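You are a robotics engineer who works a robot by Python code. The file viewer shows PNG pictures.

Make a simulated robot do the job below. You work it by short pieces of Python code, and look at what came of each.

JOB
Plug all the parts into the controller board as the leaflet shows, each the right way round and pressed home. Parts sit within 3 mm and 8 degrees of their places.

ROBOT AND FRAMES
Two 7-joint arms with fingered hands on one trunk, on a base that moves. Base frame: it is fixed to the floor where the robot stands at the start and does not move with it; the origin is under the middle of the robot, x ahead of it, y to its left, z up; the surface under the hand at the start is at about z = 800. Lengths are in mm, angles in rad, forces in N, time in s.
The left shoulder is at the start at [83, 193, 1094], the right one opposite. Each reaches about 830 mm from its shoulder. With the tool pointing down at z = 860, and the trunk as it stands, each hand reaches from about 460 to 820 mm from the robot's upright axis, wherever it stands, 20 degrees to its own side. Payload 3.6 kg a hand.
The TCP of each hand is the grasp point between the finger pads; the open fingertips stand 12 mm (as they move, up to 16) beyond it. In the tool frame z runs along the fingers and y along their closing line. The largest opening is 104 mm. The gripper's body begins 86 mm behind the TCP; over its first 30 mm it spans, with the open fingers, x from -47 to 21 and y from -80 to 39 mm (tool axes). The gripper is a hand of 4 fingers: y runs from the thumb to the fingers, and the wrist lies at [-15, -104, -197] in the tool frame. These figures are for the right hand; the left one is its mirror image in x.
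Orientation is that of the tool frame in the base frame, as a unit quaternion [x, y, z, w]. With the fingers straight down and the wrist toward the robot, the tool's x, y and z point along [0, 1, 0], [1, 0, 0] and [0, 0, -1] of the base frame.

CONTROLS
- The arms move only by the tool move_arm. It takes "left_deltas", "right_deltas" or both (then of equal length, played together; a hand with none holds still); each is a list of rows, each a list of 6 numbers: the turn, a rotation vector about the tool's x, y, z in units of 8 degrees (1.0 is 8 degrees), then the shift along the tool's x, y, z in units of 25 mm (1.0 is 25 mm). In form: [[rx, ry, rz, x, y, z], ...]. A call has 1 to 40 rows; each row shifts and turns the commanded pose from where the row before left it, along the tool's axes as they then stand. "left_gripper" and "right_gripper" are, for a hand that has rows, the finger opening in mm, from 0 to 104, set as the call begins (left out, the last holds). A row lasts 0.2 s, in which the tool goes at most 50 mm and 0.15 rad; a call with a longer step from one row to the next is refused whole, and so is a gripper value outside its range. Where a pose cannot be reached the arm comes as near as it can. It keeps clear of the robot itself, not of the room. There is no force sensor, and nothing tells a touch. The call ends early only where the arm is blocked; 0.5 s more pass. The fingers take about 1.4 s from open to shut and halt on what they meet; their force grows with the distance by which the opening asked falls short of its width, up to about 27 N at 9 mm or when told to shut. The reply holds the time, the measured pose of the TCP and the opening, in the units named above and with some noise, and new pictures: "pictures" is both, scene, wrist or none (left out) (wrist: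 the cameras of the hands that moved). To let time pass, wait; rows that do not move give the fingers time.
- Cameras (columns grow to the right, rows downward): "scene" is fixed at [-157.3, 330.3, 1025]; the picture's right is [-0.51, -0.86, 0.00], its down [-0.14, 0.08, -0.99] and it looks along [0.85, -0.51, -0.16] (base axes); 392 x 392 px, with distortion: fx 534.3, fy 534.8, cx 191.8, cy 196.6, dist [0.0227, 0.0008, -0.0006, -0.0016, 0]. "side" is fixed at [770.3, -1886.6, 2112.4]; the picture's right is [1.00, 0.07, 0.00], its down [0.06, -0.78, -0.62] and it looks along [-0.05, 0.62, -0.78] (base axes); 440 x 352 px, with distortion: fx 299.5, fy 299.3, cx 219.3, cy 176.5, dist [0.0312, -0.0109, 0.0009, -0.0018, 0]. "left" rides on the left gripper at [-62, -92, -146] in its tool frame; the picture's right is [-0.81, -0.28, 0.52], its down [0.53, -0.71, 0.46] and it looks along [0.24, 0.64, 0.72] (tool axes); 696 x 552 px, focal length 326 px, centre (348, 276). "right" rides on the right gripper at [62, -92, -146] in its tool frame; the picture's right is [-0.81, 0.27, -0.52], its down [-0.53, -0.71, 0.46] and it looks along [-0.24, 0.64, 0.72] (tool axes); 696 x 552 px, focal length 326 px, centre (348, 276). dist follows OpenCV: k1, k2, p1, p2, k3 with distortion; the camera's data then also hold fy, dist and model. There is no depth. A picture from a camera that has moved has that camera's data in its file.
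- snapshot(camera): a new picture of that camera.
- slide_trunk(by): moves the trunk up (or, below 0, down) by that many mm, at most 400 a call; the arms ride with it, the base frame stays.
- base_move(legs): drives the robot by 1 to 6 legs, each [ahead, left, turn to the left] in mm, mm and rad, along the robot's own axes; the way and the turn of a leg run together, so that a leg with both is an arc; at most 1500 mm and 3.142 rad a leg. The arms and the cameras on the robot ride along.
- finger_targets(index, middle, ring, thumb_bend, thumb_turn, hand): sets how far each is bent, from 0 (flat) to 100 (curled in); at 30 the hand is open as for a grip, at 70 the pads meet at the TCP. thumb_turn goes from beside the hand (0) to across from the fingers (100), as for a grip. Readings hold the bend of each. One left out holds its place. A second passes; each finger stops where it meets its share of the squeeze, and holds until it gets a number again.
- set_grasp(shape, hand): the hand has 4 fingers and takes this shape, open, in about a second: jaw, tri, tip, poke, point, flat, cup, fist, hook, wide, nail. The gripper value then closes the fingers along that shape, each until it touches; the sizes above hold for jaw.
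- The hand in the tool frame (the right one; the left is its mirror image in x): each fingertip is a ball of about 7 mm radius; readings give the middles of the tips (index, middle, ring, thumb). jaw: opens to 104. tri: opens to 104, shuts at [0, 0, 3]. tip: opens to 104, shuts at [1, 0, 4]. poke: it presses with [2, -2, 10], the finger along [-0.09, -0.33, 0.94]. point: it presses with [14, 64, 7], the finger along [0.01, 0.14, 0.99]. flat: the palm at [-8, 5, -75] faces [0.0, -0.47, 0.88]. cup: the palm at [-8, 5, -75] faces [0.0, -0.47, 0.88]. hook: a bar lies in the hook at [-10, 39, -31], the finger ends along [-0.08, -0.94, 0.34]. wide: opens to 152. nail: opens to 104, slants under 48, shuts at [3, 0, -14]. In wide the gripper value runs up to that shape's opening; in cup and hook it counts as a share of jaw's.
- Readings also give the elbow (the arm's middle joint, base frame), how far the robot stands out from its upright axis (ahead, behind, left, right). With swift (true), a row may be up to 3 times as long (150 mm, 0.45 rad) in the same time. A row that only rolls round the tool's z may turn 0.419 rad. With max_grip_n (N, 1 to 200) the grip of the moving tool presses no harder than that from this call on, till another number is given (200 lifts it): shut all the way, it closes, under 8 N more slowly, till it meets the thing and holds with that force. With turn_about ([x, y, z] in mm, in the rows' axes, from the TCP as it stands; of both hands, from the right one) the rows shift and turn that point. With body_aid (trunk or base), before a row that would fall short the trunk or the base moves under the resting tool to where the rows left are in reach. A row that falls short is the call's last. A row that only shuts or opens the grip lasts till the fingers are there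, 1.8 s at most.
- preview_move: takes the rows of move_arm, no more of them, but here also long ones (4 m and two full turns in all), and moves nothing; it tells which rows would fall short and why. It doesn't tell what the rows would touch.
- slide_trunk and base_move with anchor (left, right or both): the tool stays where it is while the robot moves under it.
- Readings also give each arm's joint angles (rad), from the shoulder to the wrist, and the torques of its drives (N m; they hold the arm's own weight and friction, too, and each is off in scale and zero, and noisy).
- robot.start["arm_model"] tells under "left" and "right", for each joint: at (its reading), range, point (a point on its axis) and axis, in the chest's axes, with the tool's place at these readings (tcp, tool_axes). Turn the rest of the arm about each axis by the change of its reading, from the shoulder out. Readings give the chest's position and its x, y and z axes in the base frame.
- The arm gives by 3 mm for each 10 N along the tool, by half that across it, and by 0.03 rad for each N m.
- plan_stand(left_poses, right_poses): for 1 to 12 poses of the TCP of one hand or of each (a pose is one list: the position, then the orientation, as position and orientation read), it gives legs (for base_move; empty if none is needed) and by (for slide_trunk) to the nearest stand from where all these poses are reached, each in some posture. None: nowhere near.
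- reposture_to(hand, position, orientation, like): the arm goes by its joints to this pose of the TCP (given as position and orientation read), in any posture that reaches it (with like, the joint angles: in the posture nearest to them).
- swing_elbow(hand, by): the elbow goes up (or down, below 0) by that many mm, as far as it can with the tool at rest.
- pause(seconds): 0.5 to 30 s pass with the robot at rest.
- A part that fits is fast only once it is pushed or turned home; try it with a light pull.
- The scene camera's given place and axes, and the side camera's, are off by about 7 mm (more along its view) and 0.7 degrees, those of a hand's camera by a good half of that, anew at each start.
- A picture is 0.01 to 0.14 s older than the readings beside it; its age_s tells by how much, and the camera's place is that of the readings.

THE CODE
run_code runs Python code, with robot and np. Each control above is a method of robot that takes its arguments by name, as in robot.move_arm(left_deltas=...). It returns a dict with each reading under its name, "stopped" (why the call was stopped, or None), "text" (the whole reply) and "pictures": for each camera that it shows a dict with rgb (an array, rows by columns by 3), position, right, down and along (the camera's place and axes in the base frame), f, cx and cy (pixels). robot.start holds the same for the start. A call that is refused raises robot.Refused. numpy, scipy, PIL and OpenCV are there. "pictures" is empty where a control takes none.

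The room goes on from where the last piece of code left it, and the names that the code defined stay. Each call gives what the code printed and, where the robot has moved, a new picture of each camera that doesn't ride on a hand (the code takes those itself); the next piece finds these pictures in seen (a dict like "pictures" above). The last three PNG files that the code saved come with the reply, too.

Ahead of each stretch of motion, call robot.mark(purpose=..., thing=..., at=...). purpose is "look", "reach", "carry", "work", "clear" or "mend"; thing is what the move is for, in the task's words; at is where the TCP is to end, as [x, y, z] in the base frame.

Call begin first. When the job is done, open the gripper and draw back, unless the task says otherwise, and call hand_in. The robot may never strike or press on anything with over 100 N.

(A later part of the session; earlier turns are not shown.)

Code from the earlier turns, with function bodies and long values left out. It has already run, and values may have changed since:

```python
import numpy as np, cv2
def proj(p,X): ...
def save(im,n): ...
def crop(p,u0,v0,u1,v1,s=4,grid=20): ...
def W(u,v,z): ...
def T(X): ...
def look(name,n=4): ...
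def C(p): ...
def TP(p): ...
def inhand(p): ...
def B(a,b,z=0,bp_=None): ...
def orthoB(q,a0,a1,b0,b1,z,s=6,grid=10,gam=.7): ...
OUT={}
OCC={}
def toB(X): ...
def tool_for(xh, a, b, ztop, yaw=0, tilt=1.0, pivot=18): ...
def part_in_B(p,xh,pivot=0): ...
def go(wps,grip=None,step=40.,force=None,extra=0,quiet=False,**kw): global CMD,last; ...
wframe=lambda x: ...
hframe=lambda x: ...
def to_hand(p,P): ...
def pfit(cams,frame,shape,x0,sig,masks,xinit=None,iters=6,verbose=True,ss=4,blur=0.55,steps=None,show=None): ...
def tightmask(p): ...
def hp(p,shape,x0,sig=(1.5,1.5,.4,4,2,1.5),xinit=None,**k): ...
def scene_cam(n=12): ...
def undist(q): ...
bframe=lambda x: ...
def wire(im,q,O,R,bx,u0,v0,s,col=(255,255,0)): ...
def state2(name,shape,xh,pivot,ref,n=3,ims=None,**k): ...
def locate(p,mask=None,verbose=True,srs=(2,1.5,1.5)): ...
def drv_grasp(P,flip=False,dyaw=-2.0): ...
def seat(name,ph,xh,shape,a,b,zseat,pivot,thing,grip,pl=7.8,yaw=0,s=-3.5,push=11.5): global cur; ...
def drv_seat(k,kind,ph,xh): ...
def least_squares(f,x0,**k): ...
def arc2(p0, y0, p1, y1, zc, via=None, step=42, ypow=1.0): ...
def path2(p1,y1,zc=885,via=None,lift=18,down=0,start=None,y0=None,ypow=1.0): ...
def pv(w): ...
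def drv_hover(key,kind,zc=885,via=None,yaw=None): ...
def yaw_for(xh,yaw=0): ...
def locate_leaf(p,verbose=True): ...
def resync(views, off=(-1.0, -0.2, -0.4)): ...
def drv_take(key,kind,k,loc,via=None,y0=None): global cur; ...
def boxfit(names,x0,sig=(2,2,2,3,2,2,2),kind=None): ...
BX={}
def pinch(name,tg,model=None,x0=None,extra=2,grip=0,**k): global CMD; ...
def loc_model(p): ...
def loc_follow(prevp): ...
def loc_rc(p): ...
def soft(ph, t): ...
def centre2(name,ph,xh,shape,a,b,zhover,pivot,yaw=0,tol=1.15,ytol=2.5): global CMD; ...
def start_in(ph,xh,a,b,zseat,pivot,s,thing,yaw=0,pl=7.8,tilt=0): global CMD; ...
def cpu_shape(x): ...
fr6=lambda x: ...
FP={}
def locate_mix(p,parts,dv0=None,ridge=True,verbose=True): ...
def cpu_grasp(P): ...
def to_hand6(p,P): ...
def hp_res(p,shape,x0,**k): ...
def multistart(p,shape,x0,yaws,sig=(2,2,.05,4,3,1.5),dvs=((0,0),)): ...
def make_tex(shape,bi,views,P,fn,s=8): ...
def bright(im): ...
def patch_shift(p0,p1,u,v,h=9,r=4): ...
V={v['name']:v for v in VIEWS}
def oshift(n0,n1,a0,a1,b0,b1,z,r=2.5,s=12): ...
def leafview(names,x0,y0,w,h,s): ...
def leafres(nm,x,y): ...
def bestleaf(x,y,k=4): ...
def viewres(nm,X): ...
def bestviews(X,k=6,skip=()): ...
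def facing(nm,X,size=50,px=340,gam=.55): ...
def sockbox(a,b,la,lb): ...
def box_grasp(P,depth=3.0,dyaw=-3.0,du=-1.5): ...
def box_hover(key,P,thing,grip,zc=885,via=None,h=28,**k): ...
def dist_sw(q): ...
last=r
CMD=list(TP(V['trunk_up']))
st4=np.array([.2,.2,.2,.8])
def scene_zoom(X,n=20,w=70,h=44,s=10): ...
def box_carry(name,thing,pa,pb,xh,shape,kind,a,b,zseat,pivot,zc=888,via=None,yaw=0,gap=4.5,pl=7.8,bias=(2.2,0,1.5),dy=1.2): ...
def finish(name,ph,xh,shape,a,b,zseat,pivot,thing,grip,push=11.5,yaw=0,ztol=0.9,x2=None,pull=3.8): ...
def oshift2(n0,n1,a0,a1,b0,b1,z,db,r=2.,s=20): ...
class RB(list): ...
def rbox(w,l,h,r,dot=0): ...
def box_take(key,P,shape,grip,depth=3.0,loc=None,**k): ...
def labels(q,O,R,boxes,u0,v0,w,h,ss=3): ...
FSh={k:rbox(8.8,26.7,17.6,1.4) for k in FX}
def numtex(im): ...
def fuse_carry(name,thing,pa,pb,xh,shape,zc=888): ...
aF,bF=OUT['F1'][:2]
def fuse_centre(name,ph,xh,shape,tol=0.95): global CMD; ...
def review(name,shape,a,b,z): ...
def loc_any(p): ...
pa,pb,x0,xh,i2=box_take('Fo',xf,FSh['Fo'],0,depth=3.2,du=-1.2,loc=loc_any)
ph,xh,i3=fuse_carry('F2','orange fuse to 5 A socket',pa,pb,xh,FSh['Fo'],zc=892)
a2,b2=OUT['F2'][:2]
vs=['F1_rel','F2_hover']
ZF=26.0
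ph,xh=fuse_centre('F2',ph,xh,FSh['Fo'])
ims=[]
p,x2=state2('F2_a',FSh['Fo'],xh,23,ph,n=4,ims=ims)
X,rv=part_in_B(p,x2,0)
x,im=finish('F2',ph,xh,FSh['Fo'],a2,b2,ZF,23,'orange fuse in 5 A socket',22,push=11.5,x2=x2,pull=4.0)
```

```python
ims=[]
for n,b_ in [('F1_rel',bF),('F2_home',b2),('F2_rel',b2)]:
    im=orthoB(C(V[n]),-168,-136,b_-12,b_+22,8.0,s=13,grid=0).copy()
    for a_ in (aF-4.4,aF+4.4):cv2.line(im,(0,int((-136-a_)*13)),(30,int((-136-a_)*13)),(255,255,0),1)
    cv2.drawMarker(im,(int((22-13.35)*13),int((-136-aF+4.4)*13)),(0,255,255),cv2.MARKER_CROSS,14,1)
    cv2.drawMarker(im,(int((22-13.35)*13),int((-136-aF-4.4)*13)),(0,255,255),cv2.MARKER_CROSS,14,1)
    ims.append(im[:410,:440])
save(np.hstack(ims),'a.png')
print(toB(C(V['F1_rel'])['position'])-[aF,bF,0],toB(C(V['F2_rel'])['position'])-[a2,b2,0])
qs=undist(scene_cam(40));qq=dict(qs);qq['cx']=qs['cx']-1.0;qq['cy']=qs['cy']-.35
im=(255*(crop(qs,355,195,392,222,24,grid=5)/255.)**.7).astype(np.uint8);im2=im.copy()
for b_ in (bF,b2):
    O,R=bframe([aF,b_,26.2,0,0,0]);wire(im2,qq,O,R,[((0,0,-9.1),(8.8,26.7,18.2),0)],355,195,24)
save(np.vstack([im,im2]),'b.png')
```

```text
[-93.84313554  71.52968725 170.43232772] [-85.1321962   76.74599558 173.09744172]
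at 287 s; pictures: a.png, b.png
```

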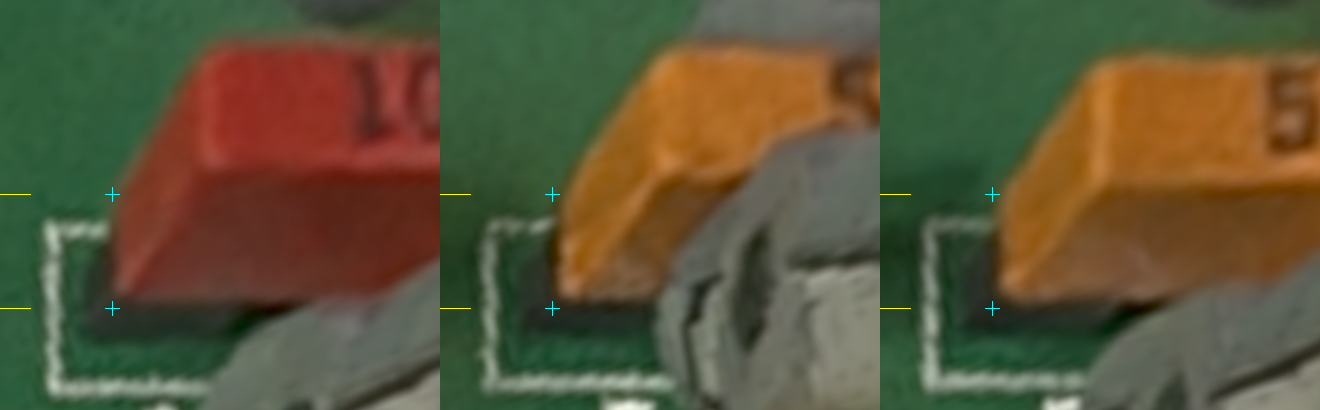

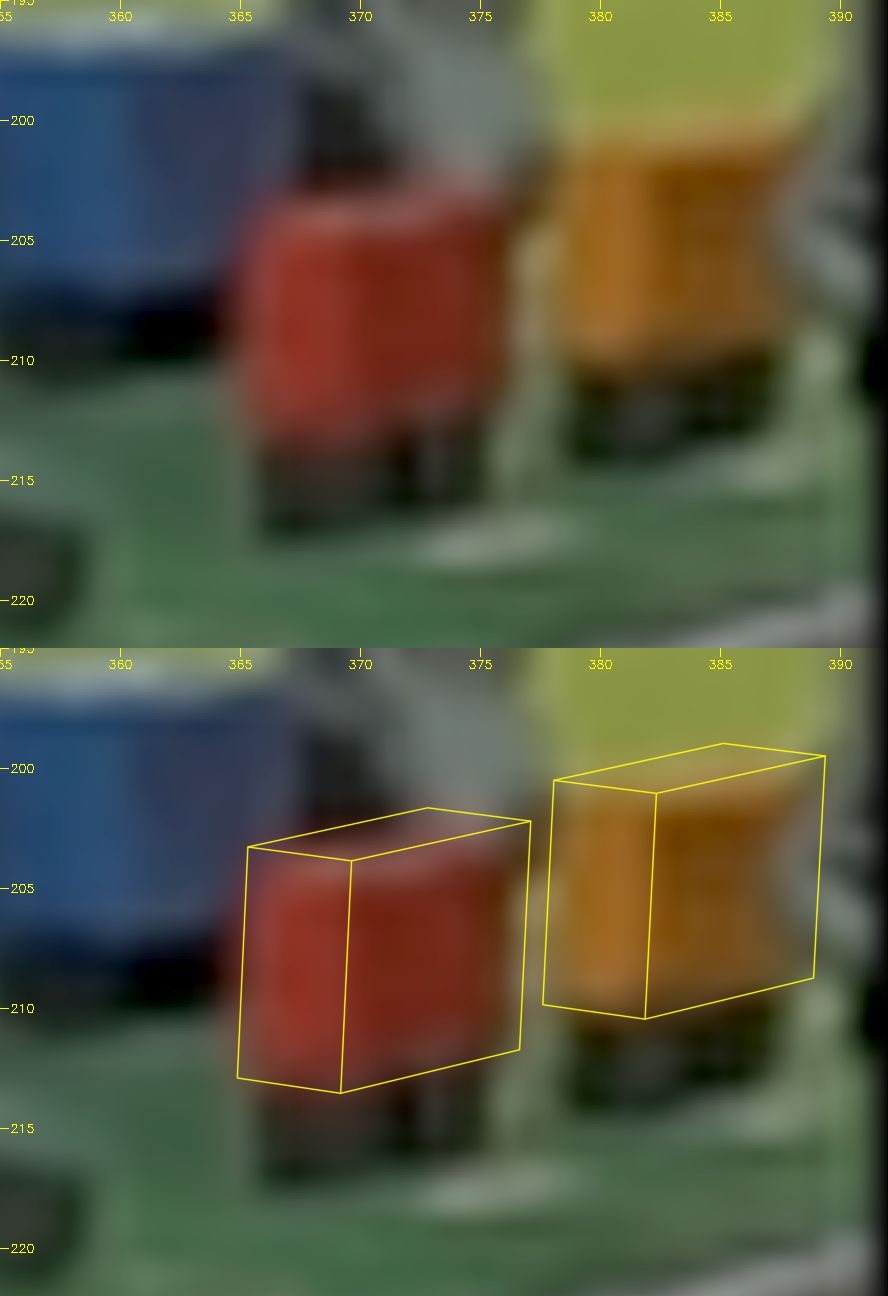

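```python
resync([V['F2_rel']])
tg=box_grasp(FP['Fy']);print(np.array([toB(a_[0]) for a_ in path2(tg[0]+[0,0,28],-3,888)]).round().tolist())
p=box_hover('Fy',FP['Fy'],'yellow 20 A fuse',22,zc=888,depth=3.4,du=-1.2,dyaw=-4)
loc_any(p);sh=[]
xf=pfit([C(p)],wframe,lambda x:FSh['Fy'],FP['Fy'],(1.5,1.5,.05,3),[tightmask(p)],show=sh,steps=st4)
save(np.vstack([sh[0],crop(p,230,270,395,420,4)]),'a.png')
assert np.abs(xf-FP['Fy'])[:2].max()<1.5
pa,pb,x0,xh,i2=box_take('Fy',xf,FSh['Fy'],0,depth=3.4,du=-1.2,dyaw=-4,loc=loc_any)
save(np.vstack([sh[0],i2]),'a.png')
```

```text
[[-152.0, -135.0, 42.0], [-151.0, -130.0, 52.0], [-142.0, -103.0, 58.0], [-130.0, -64.0, 61.0], [-118.0, -25.0, 62.0], [-106.0, 14.0, 62.0], [-94.0, 53.0, 60.0], [-82.0, 92.0, 55.0], [-74.0, 117.0, 45.0], [-73.0, 120.0, 34.0]]
t 289.9 T [ 509.5 -370.2  859.9] yaw -4.1 m-c [ 0.8 -1.6  0.7] w 23.0 elbow [ 244. -595. 1156.] stopped None
leaf Fy_hover dv [-0.7  -0.29  0.05 -0.02  0.04  0.07] n 28 med 0.03 TCP [ 508.68 -369.89  860.23] -cmd [-0.02 -1.3   1.03]
pfit [ 507.   -367.82  834.61    1.74] sd [0.05 0.05 0.05 0.32] res [6.7] it 5
t 292.5 T [ 509.3 -370.1  831.1] yaw -2.0 m-c [ 1.2 -1.7 -0.1] w 4.2 elbow [ 240. -592. 1138.] stopped None
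leaf Fy_open dv [-0.41  0.35  0.62 -0.01 -0.01  0.02] n 18 med 0.05 TCP [ 509.11 -367.32  830.95] -cmd [ 0.93  1.05 -0.26]
pfit [ 506.86 -367.57  834.61    0.65] sd [0.06 0.05 0.05 0.43] res [9.8] it 2
expected [-2.24 -0.33  3.66  2.65  0.    0.  ]
9.6 [-1.18 -0.51  3.66  5.71  1.38  2.61]
9.6 [-1.16 -0.52  3.67  5.82  1.56  2.91]
9.6 [-1.16 -0.52  3.66  5.8   1.64  3.03]
4.2 [[1.2, 7.4, 4.0], [-9.2, -2.7, -54.2], [-25.8, -6.8, -61.8], [0.0, -9.5, 1.8]]
at 293 s; pictures: scene, side, a.png
```

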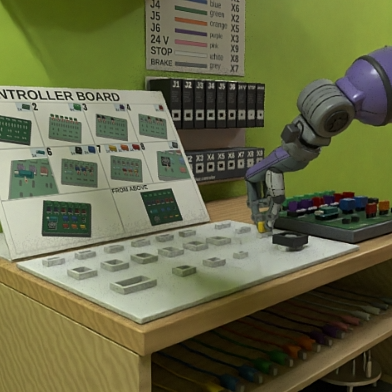

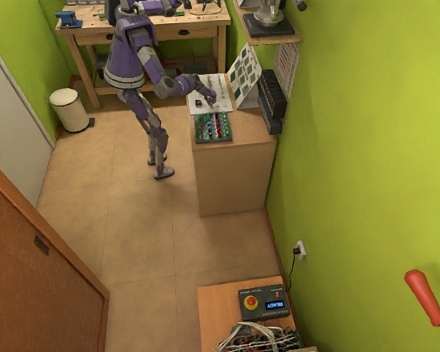

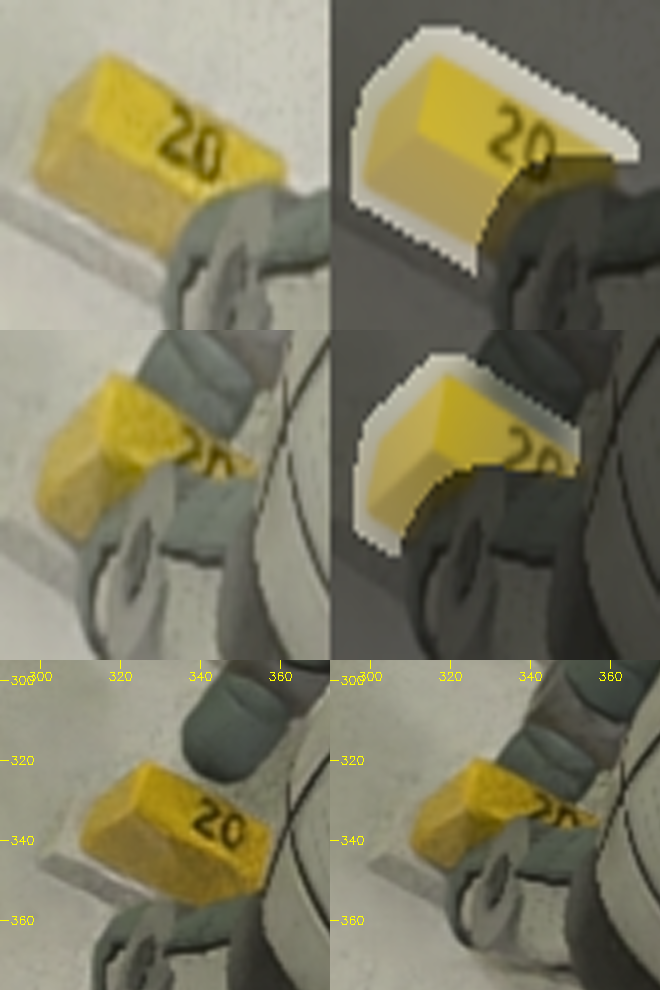

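```python
ph,xh,i3=fuse_carry('F3','yellow fuse to 20 A socket',pa,pb,xh,FSh['Fy'],zc=892)
a3,b3=OUT['F3'][:2]
save(np.vstack([i3,(255*(crop(ph,230,270,395,420,4)/255.)**.7).astype(np.uint8)]),'a.png')
vs=['F2_rel','F3_hover']
pfit([C(V[n]) for n in vs],bframe,lambda x:FSh['Fo'],[a2,b2,ZF,0,0,0],(1,1,2,3,2,2),[tightmask(V[n]) for n in vs])
```

```text
[[-74.0, 120.0, 23.0], [-74.0, 119.0, 34.0], [-79.0, 100.0, 51.0], [-88.0, 65.0, 59.0], [-98.0, 29.0, 63.0], [-107.0, -8.0, 66.0], [-117.0, -44.0, 66.0], [-126.0, -81.0, 66.0], [-136.0, -118.0, 65.0], [-145.0, -153.0, 62.0], [-152.0, -178.0, 55.0], [-153.0, -183.0, 46.0], [-153.0, -183.0, 36.0]]
t 295.6 T [ 425.1 -668.5  859.1] yaw -6.3 m-c [ 3.2  1.3 -2.3] w 4.2 elbow [ 202. -649. 1322.] stopped None
loc F3_hover dv [-1.05 -0.   -1.93 -0.02 -0.05  0.02] n 436 / 473 med 0.10 TCP_B [-151.51 -181.4    33.61] rot [-0.17 -0.01  4.78]
9.7 [-0.92 -0.68  3.66  6.47  1.2   2.75]
9.9 [-0.9  -0.69  3.66  6.37  1.2   3.54]
9.7 [-0.91 -0.71  3.66  6.49  1.41  2.93]
(array([-153.48666606, -181.4324264 ,   14.29995298]), array([1.43845846, 2.44615336, 1.692191  ]))
pfit [-155.59 -136.76   26.62    0.38   -0.27    0.21] sd [0.08 0.05 0.13 0.22 0.27 0.23] res [8.2 5.7] it 5
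at 296 s; pictures: scene, side, a.png
```

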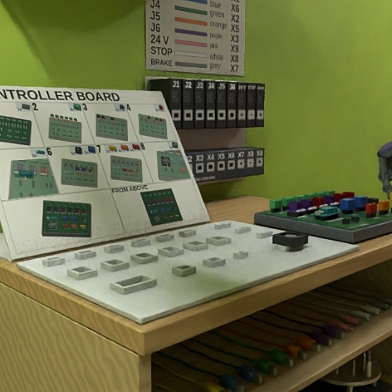

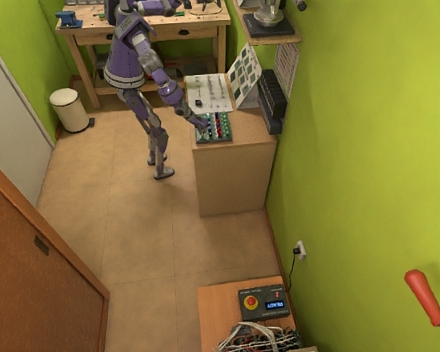

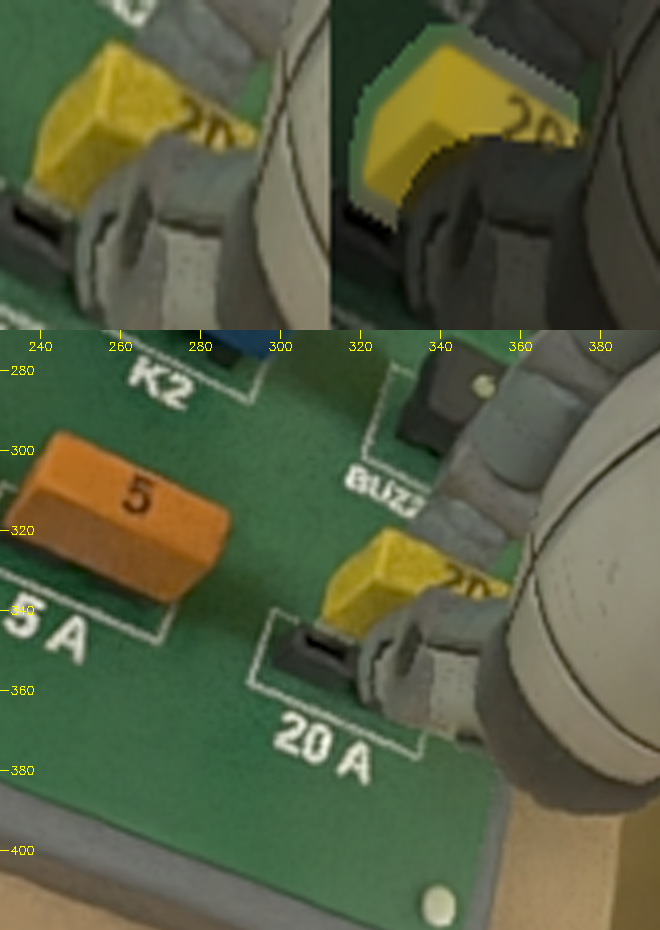

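```python
ph,xh=fuse_centre('F3',ph,xh,FSh['Fy'])
start_in(ph,xh,a3,b3,ZF,23,-2.0,'yellow fuse in 20 A socket',0,7.8,tilt=.7)
ims=[];p,x2=state2('F3_a',FSh['Fy'],xh,23,ph,n=4,ims=ims);V[p['name']]=p
X,rv=part_in_B(p,x2,0);print(X,rv);save(np.vstack([ims[0],(255*(crop(p,230,270,395,420,4)/255.)**.7).astype(np.uint8)]),'a.png')
```

```text
centred [-0.9 -0.7  3.7  6.6  1.3  3. ] [array([-154.27, -182.33,   13.84]), array([0.82, 1.05, 0.09])]
centred [-0.9 -0.7  3.7  6.4  1.1  3. ] [array([-155.1 , -183.88,   13.11]), array([ 0.22,  0.7 , -0.2 ])]
F3_a TCP [-153.27 -182.46   24.7 ] cmd [-153.75 -182.7    20.36] tip [-154.02 -183.08    5.36] rot [0.7 0.6 2.4] inhand [-0.3 -1.   3.7  9.1  1.3  2.9] F [ 2.4 -0.   8. ]
[-153.77208051 -183.3402212    28.36202832] [0.66350647 0.59996013 2.38660713]
at 298 s; pictures: scene, side, a.png
```

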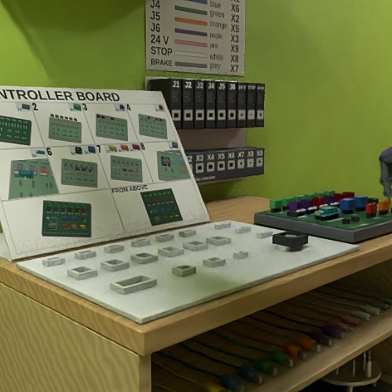

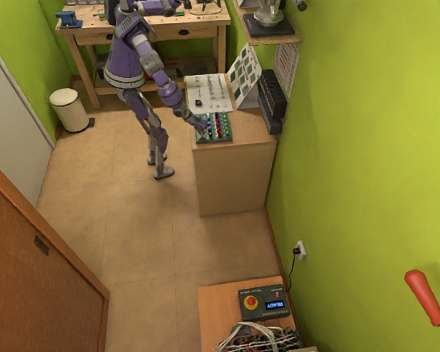

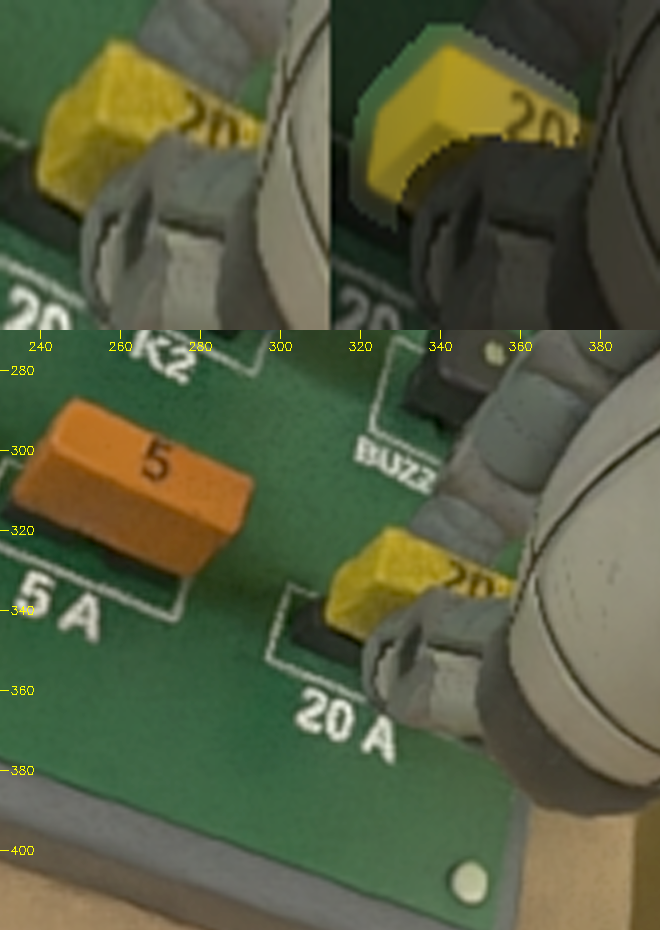

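```python
x,im=finish('F3',ph,xh,FSh['Fy'],a3,b3,ZF,23,'yellow fuse in 20 A socket',22,push=12,x2=x2,pull=4.0)
OCC['Fu3']=[a3,b3,8.8,26.7,7,26.2]
review('F3',FSh['Fy'],a3,b3,ZF)
ims=[]
for n,b_ in [('F1_rel',bF),('F2_rel',b2),('F3_rel',b3)]:
    im=orthoB(C(V[n]),-168,-136,b_-12,b_+22,8.0,s=13,grid=0).copy()
    cv2.drawMarker(im,(int((22-13.35)*13),int((-136-aF+4.4)*13)),(0,255,255),cv2.MARKER_CROSS,14,1)
    cv2.drawMarker(im,(int((22-13.35)*13),int((-136-aF-4.4)*13)),(0,255,255),cv2.MARKER_CROSS,14,1)
    ims.append(im[:410,:440])
save(np.hstack(ims),'a.png')
qs=undist(scene_cam(40));c=proj(qs,W(427.2,-333.2,820));u0,v0=int(c[0])-30,int(c[1])-18
save((255*(crop(qs,u0,v0,u0+60,v0+36,18,grid=5)/255.)**.6).astype(np.uint8),'b.png')
```

```text
F3_home TCP [-153.02 -182.94   19.76] cmd [-153.75 -182.7    10.3 ] tip [-153.56 -183.2     0.47] rot [2.4 0.7 3.1] inhand [ 0.1 -1.3  3.7  9.8  3.1  3.5] F [ 1.   2.  19.7]
F3_pull TCP [-153.5  -182.45   21.68] cmd [-153.39 -182.82   23.76] tip [-154.95 -182.59    2.34] rot [1.8 0.7 1.7] inhand [-0.9 -1.   3.7  8.3  2.3  2.8] F [ 4.4 -1.5 -7.2]
moved in pull da -0.12 db -0.00 cc 0.94
pfit [-155.46 -182.87   26.09    1.47    0.72   -0.87] sd [0.11 0.1  0.18 0.5  0.51 0.49] res [9.] it 5
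F3_a TCPz 24.7 pfit [-154.97 -182.73   28.71   -1.4    -1.84   -1.09] sd [0.18 0.16 0.31 0.91 0.7  0.71] res [9.2] it 5
F3_home TCPz 19.8 pfit [-155.56 -182.37   27.01    1.99    0.72    0.52] sd [0.14 0.1  0.19 0.57 0.45 0.54] res [8.] it 5
F3_pull TCPz 21.7 pfit [-155.54 -182.63   26.62    0.84    0.58   -0.19] sd [0.14 0.12 0.22 0.64 0.57 0.59] res [9.8] it 5
F3_rel TCPz 23.8 pfit [-155.46 -182.87   26.09    1.47    0.72   -0.87] sd [0.11 0.1  0.18 0.5  0.51 0.49] res [9.] it 5
at 302 s; pictures: scene, side, a.png, b.png
```

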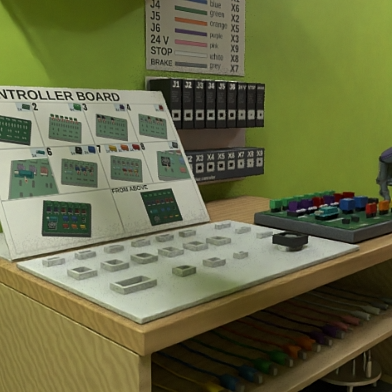

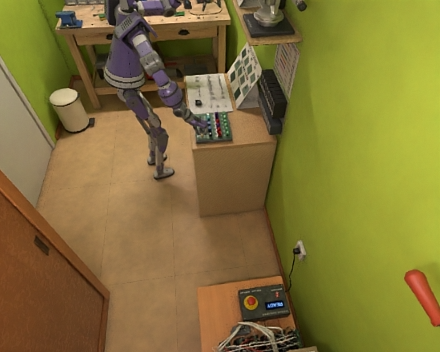

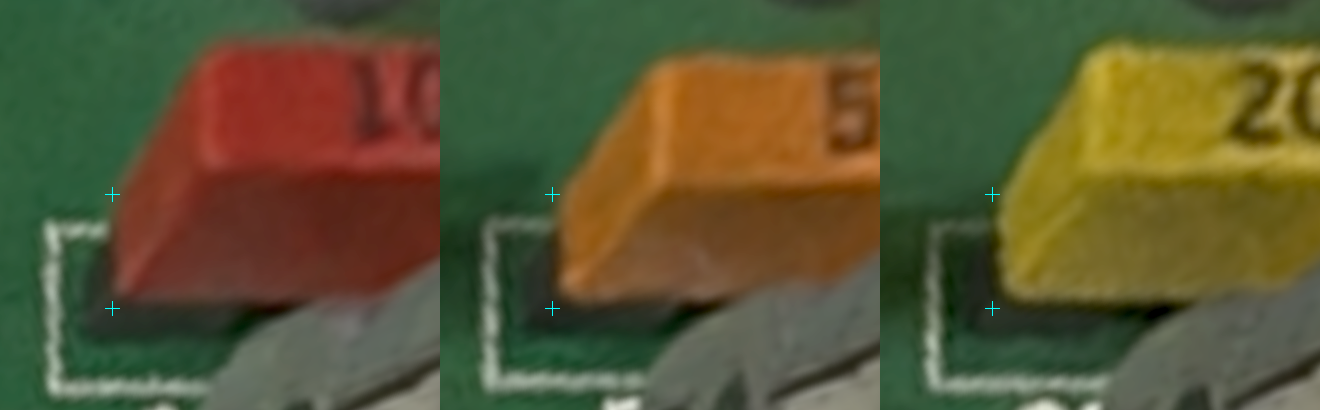

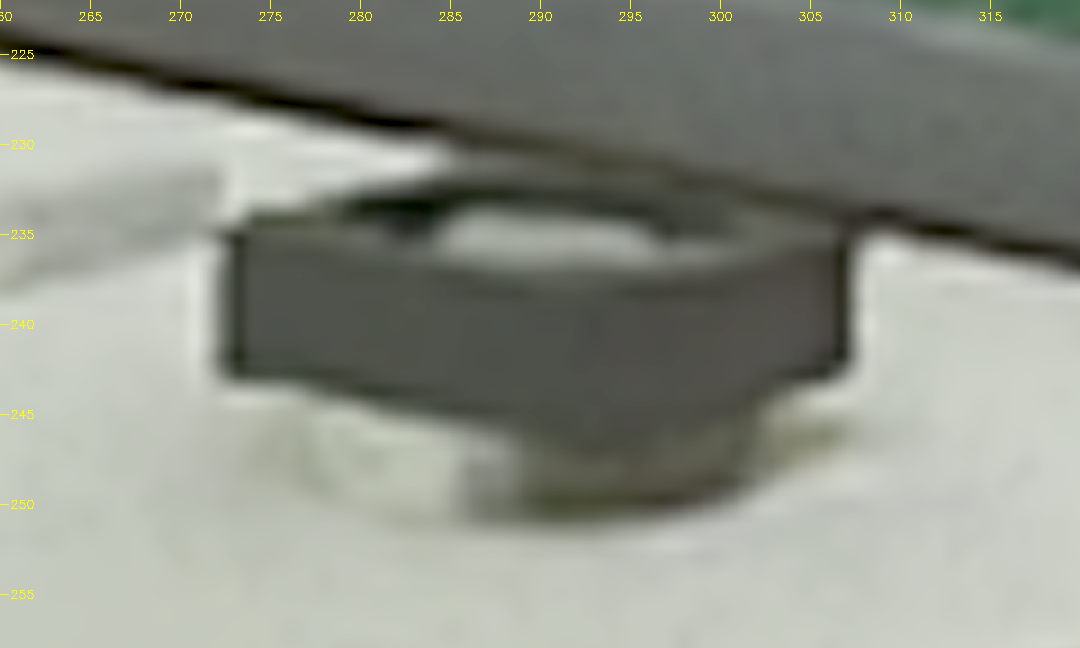

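```python
def discmask(q,O,R,r=17.):
    th=np.linspace(0,2*np.pi,60);c=proj(q,O+np.c_[r*np.cos(th),r*np.sin(th),0*th]@R.T)
    m=np.zeros((552,696),np.uint8);cv2.fillPoly(m,[np.round(c).astype(np.int32)],1);return m
NP=np.r_[BX['fan'][:3],0.3]
X=W(*NP[:3])-[0,0,6];vs=['pB_open2','rB_open','buz_hover','K_r_hover','pB_hover'];sh=[]
xn=pfit([C(V[n]) for n in vs],wframe,lambda x:rbox(x[4],x[5],x[6],.4,x[7]),np.r_[NP,39.7,39.7,13.6,18.2],(1.5,1.5,1,3,1,1,1,.7),[(tightmask(V[n])>0)|(discmask(C(V[n]),*wframe(NP),16.5)>0) for n in vs],steps=np.array([.2,.2,.2,.8,.2,.2,.2,.2]),show=sh)
save(np.vstack(sh[:4]),'a.png')
tg=box_grasp(NP);CM0=[CMD[0].copy(),CMD[1].copy()]
w=path2(tg[0]+[0,0,28],-2,886);print(np.array([toB(a_[0]) for a_ in w]).round().tolist());pv(w+[(tg[0],tg[1],20)])
```

```text
pfit [ 427.48 -333.14  831.32    0.38   39.76   39.76   14.     17.68] sd [0.01 0.01 0.02 0.03 0.02 0.02 0.04 0.03] res [6.1 4.7 3.7 3.8 5.2] it 5
[[-153.0, -183.0, 42.0], [-153.0, -176.0, 50.0], [-153.0, -149.0, 56.0], [-154.0, -110.0, 59.0], [-154.0, -71.0, 60.0], [-154.0, -31.0, 60.0], [-154.0, 8.0, 60.0], [-154.0, 47.0, 59.0], [-154.0, 87.0, 56.0], [-154.0, 125.0, 51.0], [-154.0, 150.0, 41.0], [-154.0, 153.0, 31.0]]
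14 every row is in reach
at 302 s; pictures: scene, side, a.png
```

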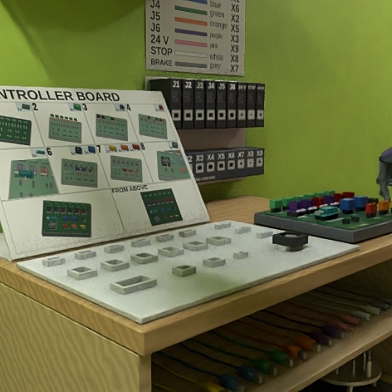

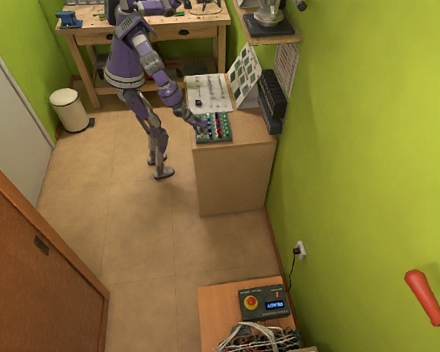

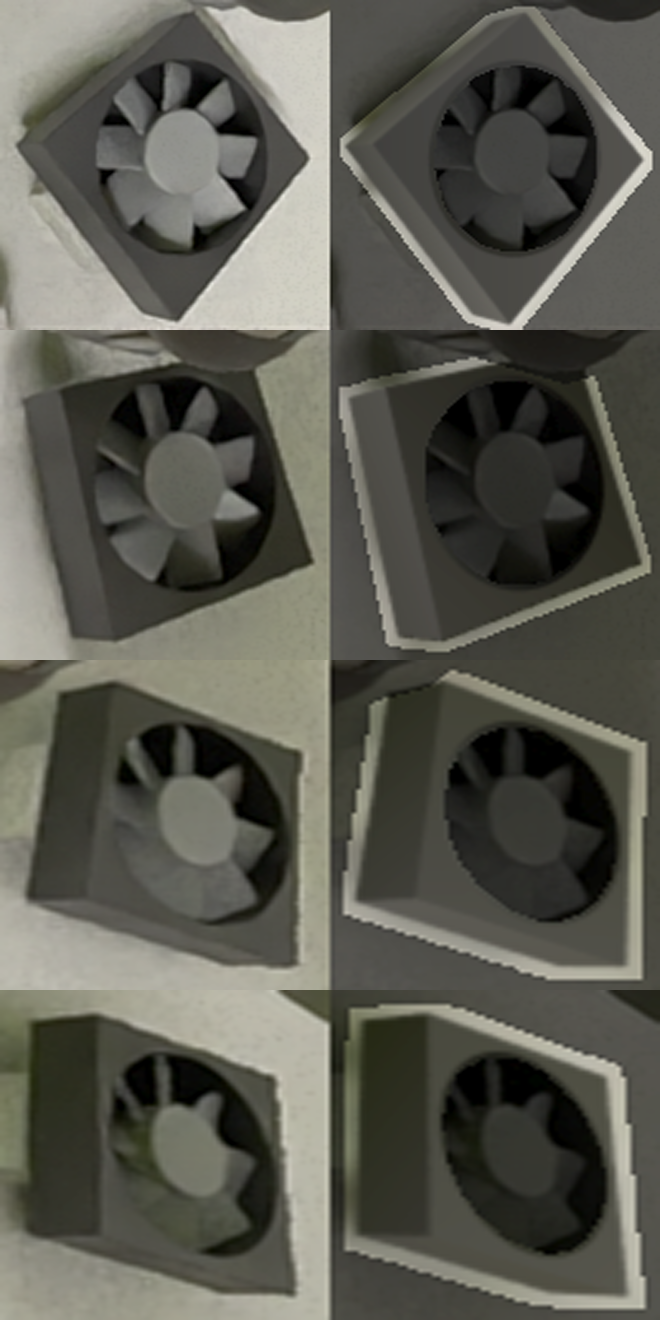

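```python
NS=rbox(39.8,39.8,14,.4,17.7);NP=np.r_[xn[:4]];ZN=22.3
resync([V['F3_rel']])
p=box_hover('fan',NP,'fan',45,zc=886,depth=3.2,du=-1.3,dyaw=-2)
loc_any(p);sh=[]
xf=pfit([C(p)],wframe,lambda x:NS,NP,(1.5,1.5,.05,3),[(tightmask(p)>0)|(discmask(C(p),*wframe(NP),16.5)>0)],show=sh,steps=st4)
save(np.vstack([sh[0],crop(p,230,270,395,420,4)]),'a.png');print(last['right_fingertips'])
```

```text
t 304.5 T [ 431.8 -334.7  856.2] yaw -1.7 m-c [ 3.1 -1.   0.1] w 42.4 elbow [ 261. -600. 1175.] stopped None
leaf fan_hover dv [-0.38 -0.36  1.21 -0.04 -0.01  0.04] n 29 med 0.04 TCP [ 431.73 -332.73  857.01] -cmd [2.96 0.95 0.89]
pfit [ 426.56 -333.    831.35    0.38] sd [0.03 0.03 0.04 0.07] res [4.9] it 3
[[0.9, 30.0, 4.1], [-7.9, -3.9, -47.9], [-25.0, -7.1, -56.4], [1.0, -29.9, 2.7]]
at 304 s; pictures: scene, side, a.png
```

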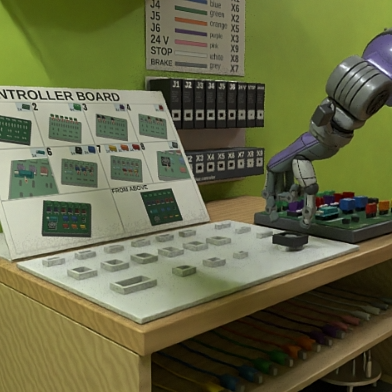

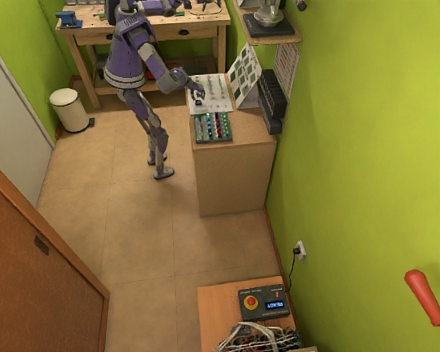

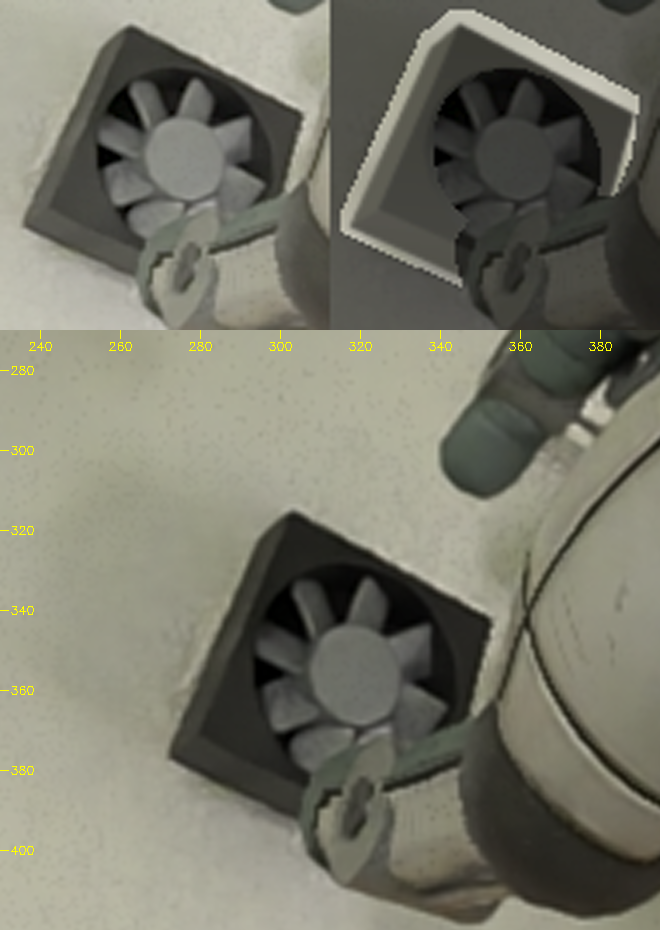

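```python
OPEN_ON_WAY=54
pa,pb=pinch('fan',box_grasp(xf,depth=3.2,du=-0.9,dyaw=-2),grip=27);V[pa['name']]=pa;V[pb['name']]=pb
OPEN_ON_WAY=None
loc_any(pa)
xa=pfit([C(pa)],wframe,lambda x:NS,xf,(1.5,1.5,.05,3),[(tightmask(pa)>0)|(discmask(C(pa),*wframe(xf),16.5)>0)],steps=st4)
x0=to_hand(pa,xa);print('expected',x0.round(2))
tightmask0=tightmask if 'tightmask0' not in globals() else tightmask0
FANX=x0.copy()
def tightmask(p):
    m=tightmask0(p)
    if FANX is not None: m=((m>0)|(discmask(inhand(p),*hframe(FANX),16.3)>0)).astype(np.uint8)
    return m
xh,i2=multistart(pb,NS,x0,(x0[3]-3,x0[3],x0[3]+3),sig=(2,2,.03,5,2.5,1.5));FANX=xh.copy()
print(last['right_gripper_width'],last['right_fingertips'])
save(np.vstack([i2,np.hstack([crop(pa,275,280,385,390,3),crop(pb,275,280,385,390,3)])]),'a.png');save(scene_zoom(W(*NP[:3]),w=80,h=60,s=10),'b.png')
```

```text
t 306.7 T [ 427.1 -336.3  827.1] yaw -1.8 m-c [-0.4 -2.8 -1. ] w 34.5 elbow [ 254. -598. 1157.] stopped None
leaf fan_open dv [-0.89  0.08 -0.08  0.03  0.03 -0.01] n 21 med 0.04 TCP [ 426.93 -334.52  827.37] -cmd [-0.52 -1.   -0.78]
pfit [ 426.51 -333.26  831.36    0.25] sd [0.04 0.03 0.05 0.09] res [4.9] it 2
expected [-0.44  1.27  3.98  1.86  0.    0.  ]
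6.2 [-0.72  3.4   3.98  5.47 -0.54 -0.27]
6.1 [-0.73  3.4   3.99  5.47 -0.51 -0.27]
6.1 [-0.73  3.4   3.98  5.44 -0.44 -0.17]
34.5 [[4.6, 25.1, 3.7], [-7.4, -4.1, -54.8], [-24.5, -5.1, -62.2], [-0.4, -23.0, 2.7]]
at 307 s; pictures: scene, side, a.png, b.png
```

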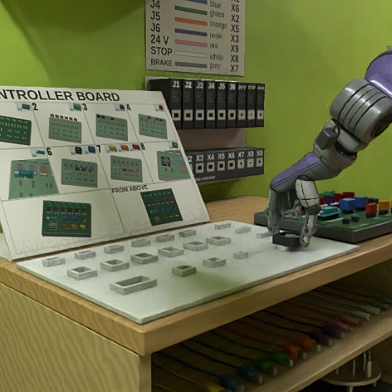

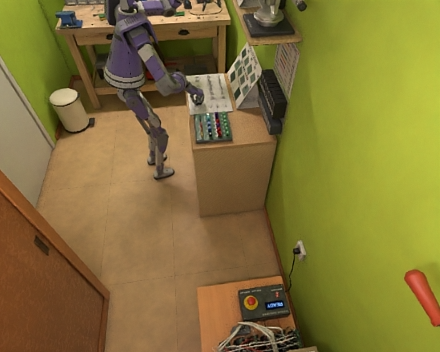

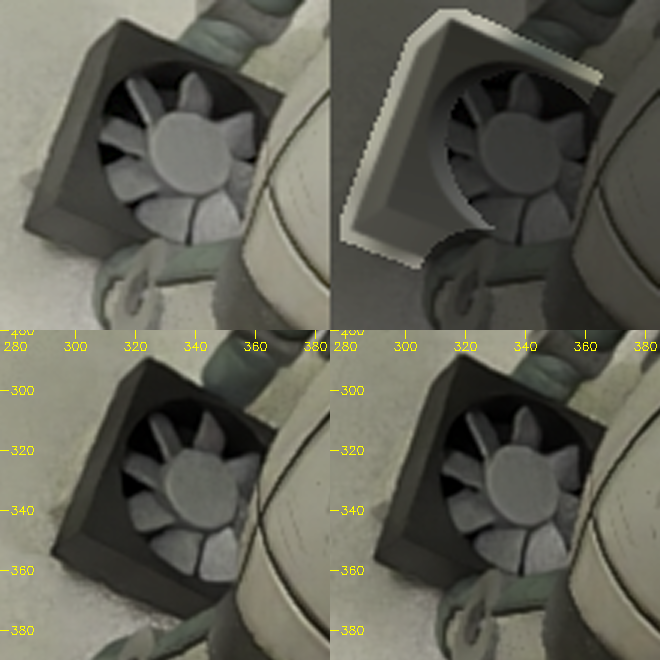

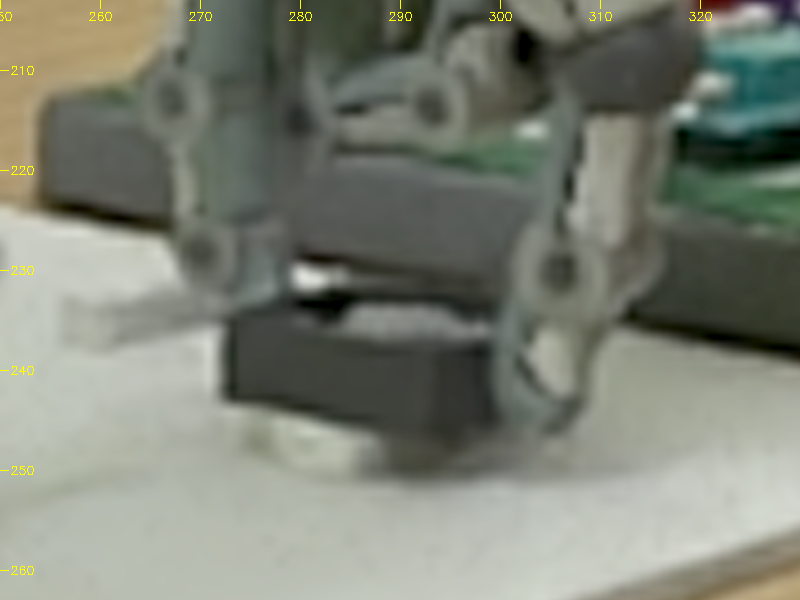

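```python
aN,bN=OUT['FAN'][:2]
tg=tool_for(xh,aN,bN,ZN+7.8+5.5,0,0,19.5);print(np.array([toB(a_[0]) for a_ in path2(tg[0],yaw_for(xh),874,None,lift=18,down=10)]).round().tolist())
ph,xh,i3=box_carry('FAN','fan to FAN socket',pa,pb,xh,NS,None,aN,bN,ZN,19.5,zc=874,bias=(0,0,0),dy=0,gap=5.5)
FANX=xh.copy();xh,i3=hp(ph,NS,xh,sig=(2,2,.03,5,3,2),iters=8);print(part_in_B(ph,xh,19.5))
save(np.vstack([i3,(255*(crop(ph,230,270,395,420,4)/255.)**.7).astype(np.uint8)]),'a.png');save(scene_zoom(B(aN,bN,20),w=60,h=44,s=14),'b.png')
```

```text
[[-155.0, 153.0, 20.0], [-155.0, 151.0, 32.0], [-155.0, 127.0, 43.0], [-155.0, 89.0, 47.0], [-155.0, 51.0, 49.0], [-155.0, 12.0, 48.0], [-155.0, -15.0, 46.0], [-155.0, -24.0, 42.0], [-155.0, -24.0, 32.0]]
t 309.1 T [ 423.  -511.4  858.5] yaw -6.7 m-c [-0.5 -0.5  1.1] w 33.4 elbow [ 237. -639. 1300.] stopped None
loc FAN_hover dv [-1.28 -0.36 -0.11 -0.12 -0.02  0.12] n 166 / 187 med 0.09 TCP_B [-156.61  -23.21   31.48] rot [-0.08  0.43  5.29]
3.6 [-1.45  1.48  3.99  3.42  1.76 -0.05]
3.7 [-1.42  1.5   3.99  3.8   2.16  0.08]
3.8 [-1.38  1.52  3.99  3.82  1.99  0.2 ]
(array([-157.8163023 ,  -20.90091335,   15.99694863]), array([ 2.17565697, -0.28121252, -1.86376535]))
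pfit [-1.5   1.67  3.99  3.02  0.65 -0.34] sd [0.09 0.07 0.03 0.27 0.38 0.35] res [3.9] it 3
(array([-157.78315189,  -21.0828781 ,   15.98980168]), array([ 1.05117185, -0.48157557, -2.27226214]))
at 309 s; pictures: scene, side, a.png, b.png
```

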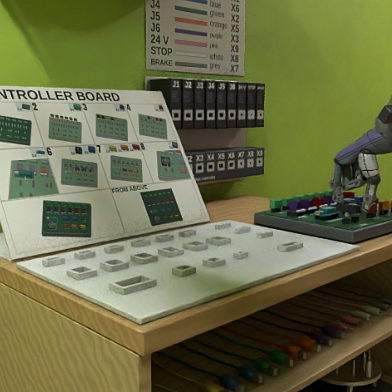

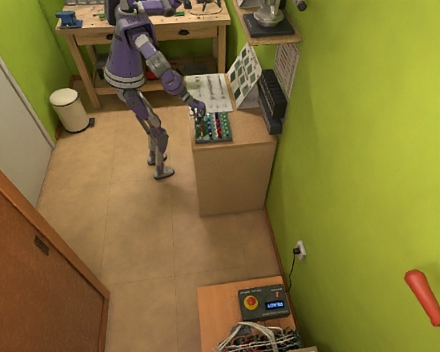

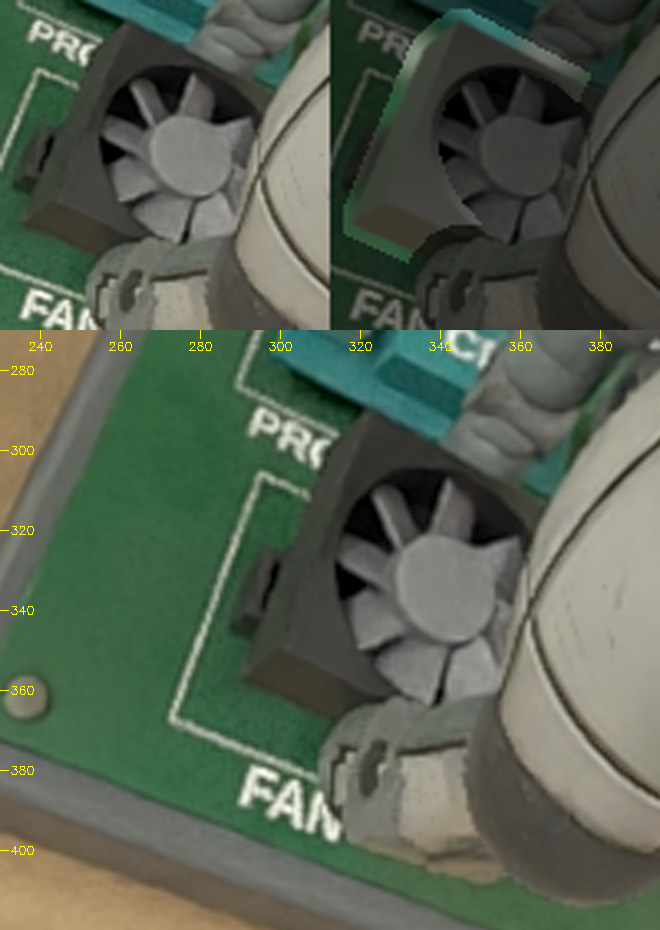

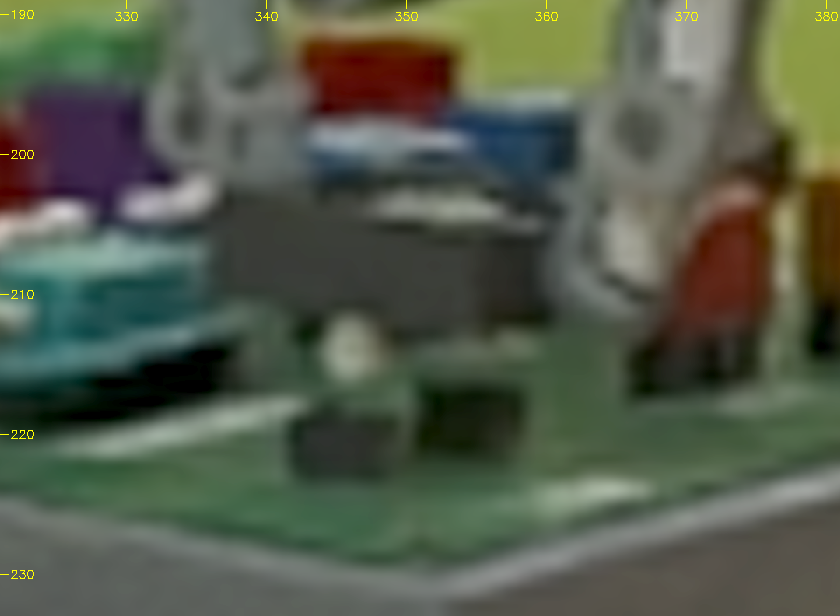

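```python
for it in range(2):
    X,rv=part_in_B(ph,xh,19.5)
    if np.hypot(X[0]-aN,X[1]-bN)<1.1 and abs(rv[2])<1.8:break
    CMD=list(TP(ph));t=soft(ph,tool_for(xh,aN,bN,ZN+7.8+2.4,0,.5,19.5));go([(t[0],t[1],3)],quiet=True)
    ph=look('FAN_c%d'%it,6);V[ph['name']]=ph;locate(ph);xh,_=hp(ph,NS,xh,sig=(2,2,.03,5,2,1.5),iters=8,verbose=False);print('centred',xh.round(1),[v.round(2) for v in part_in_B(ph,xh,19.5)])
X,rv=part_in_B(ph,xh,19.5);assert np.hypot(X[0]-aN,X[1]-bN)<1.6
start_in(ph,xh,aN,bN,ZN,19.5,-2.5,'fan in FAN socket',0,7.8,tilt=.5)
ims=[];p,x2=state2('FAN_a',NS,xh,19.5,ph,n=5,ims=ims);V[p['name']]=p
print(part_in_B(p,x2,0));save(np.vstack([ims[0],(255*(crop(p,230,270,395,420,4)/255.)**.7).astype(np.uint8)]),'a.png');save(scene_zoom(B(aN,bN,20),w=60,h=44,s=14),'b.png')
```

```text
loc FAN_c0 dv [-1.92  0.03 -0.2  -0.04 -0.14  0.04] n 170 / 184 med 0.07 TCP_B [-154.59  -22.     28.29] rot [ 0.24 -0.52  3.27]
centred [-1.5  1.8  4.   3.3  1.5 -0.6] [array([-155.82,  -19.8 ,   12.77]), array([ 0.95, -0.48,  0.04])]
FAN_a TCP [-153.6   -23.44   19.2 ] cmd [-154.31  -22.56   15.82] tip [-154.71  -21.09    3.69] rot [ 1.5 -0.9 -0.7] inhand [-1.5  1.7  4.   2.4  2.1 -0.8] F [-1.6 -0.2 10.7]
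(array([-155.00411578,  -21.5982292 ,   23.17977874]), array([ 1.48608013, -0.86584728, -0.73017835]))
at 312 s; pictures: scene, side, a.png, b.png
```

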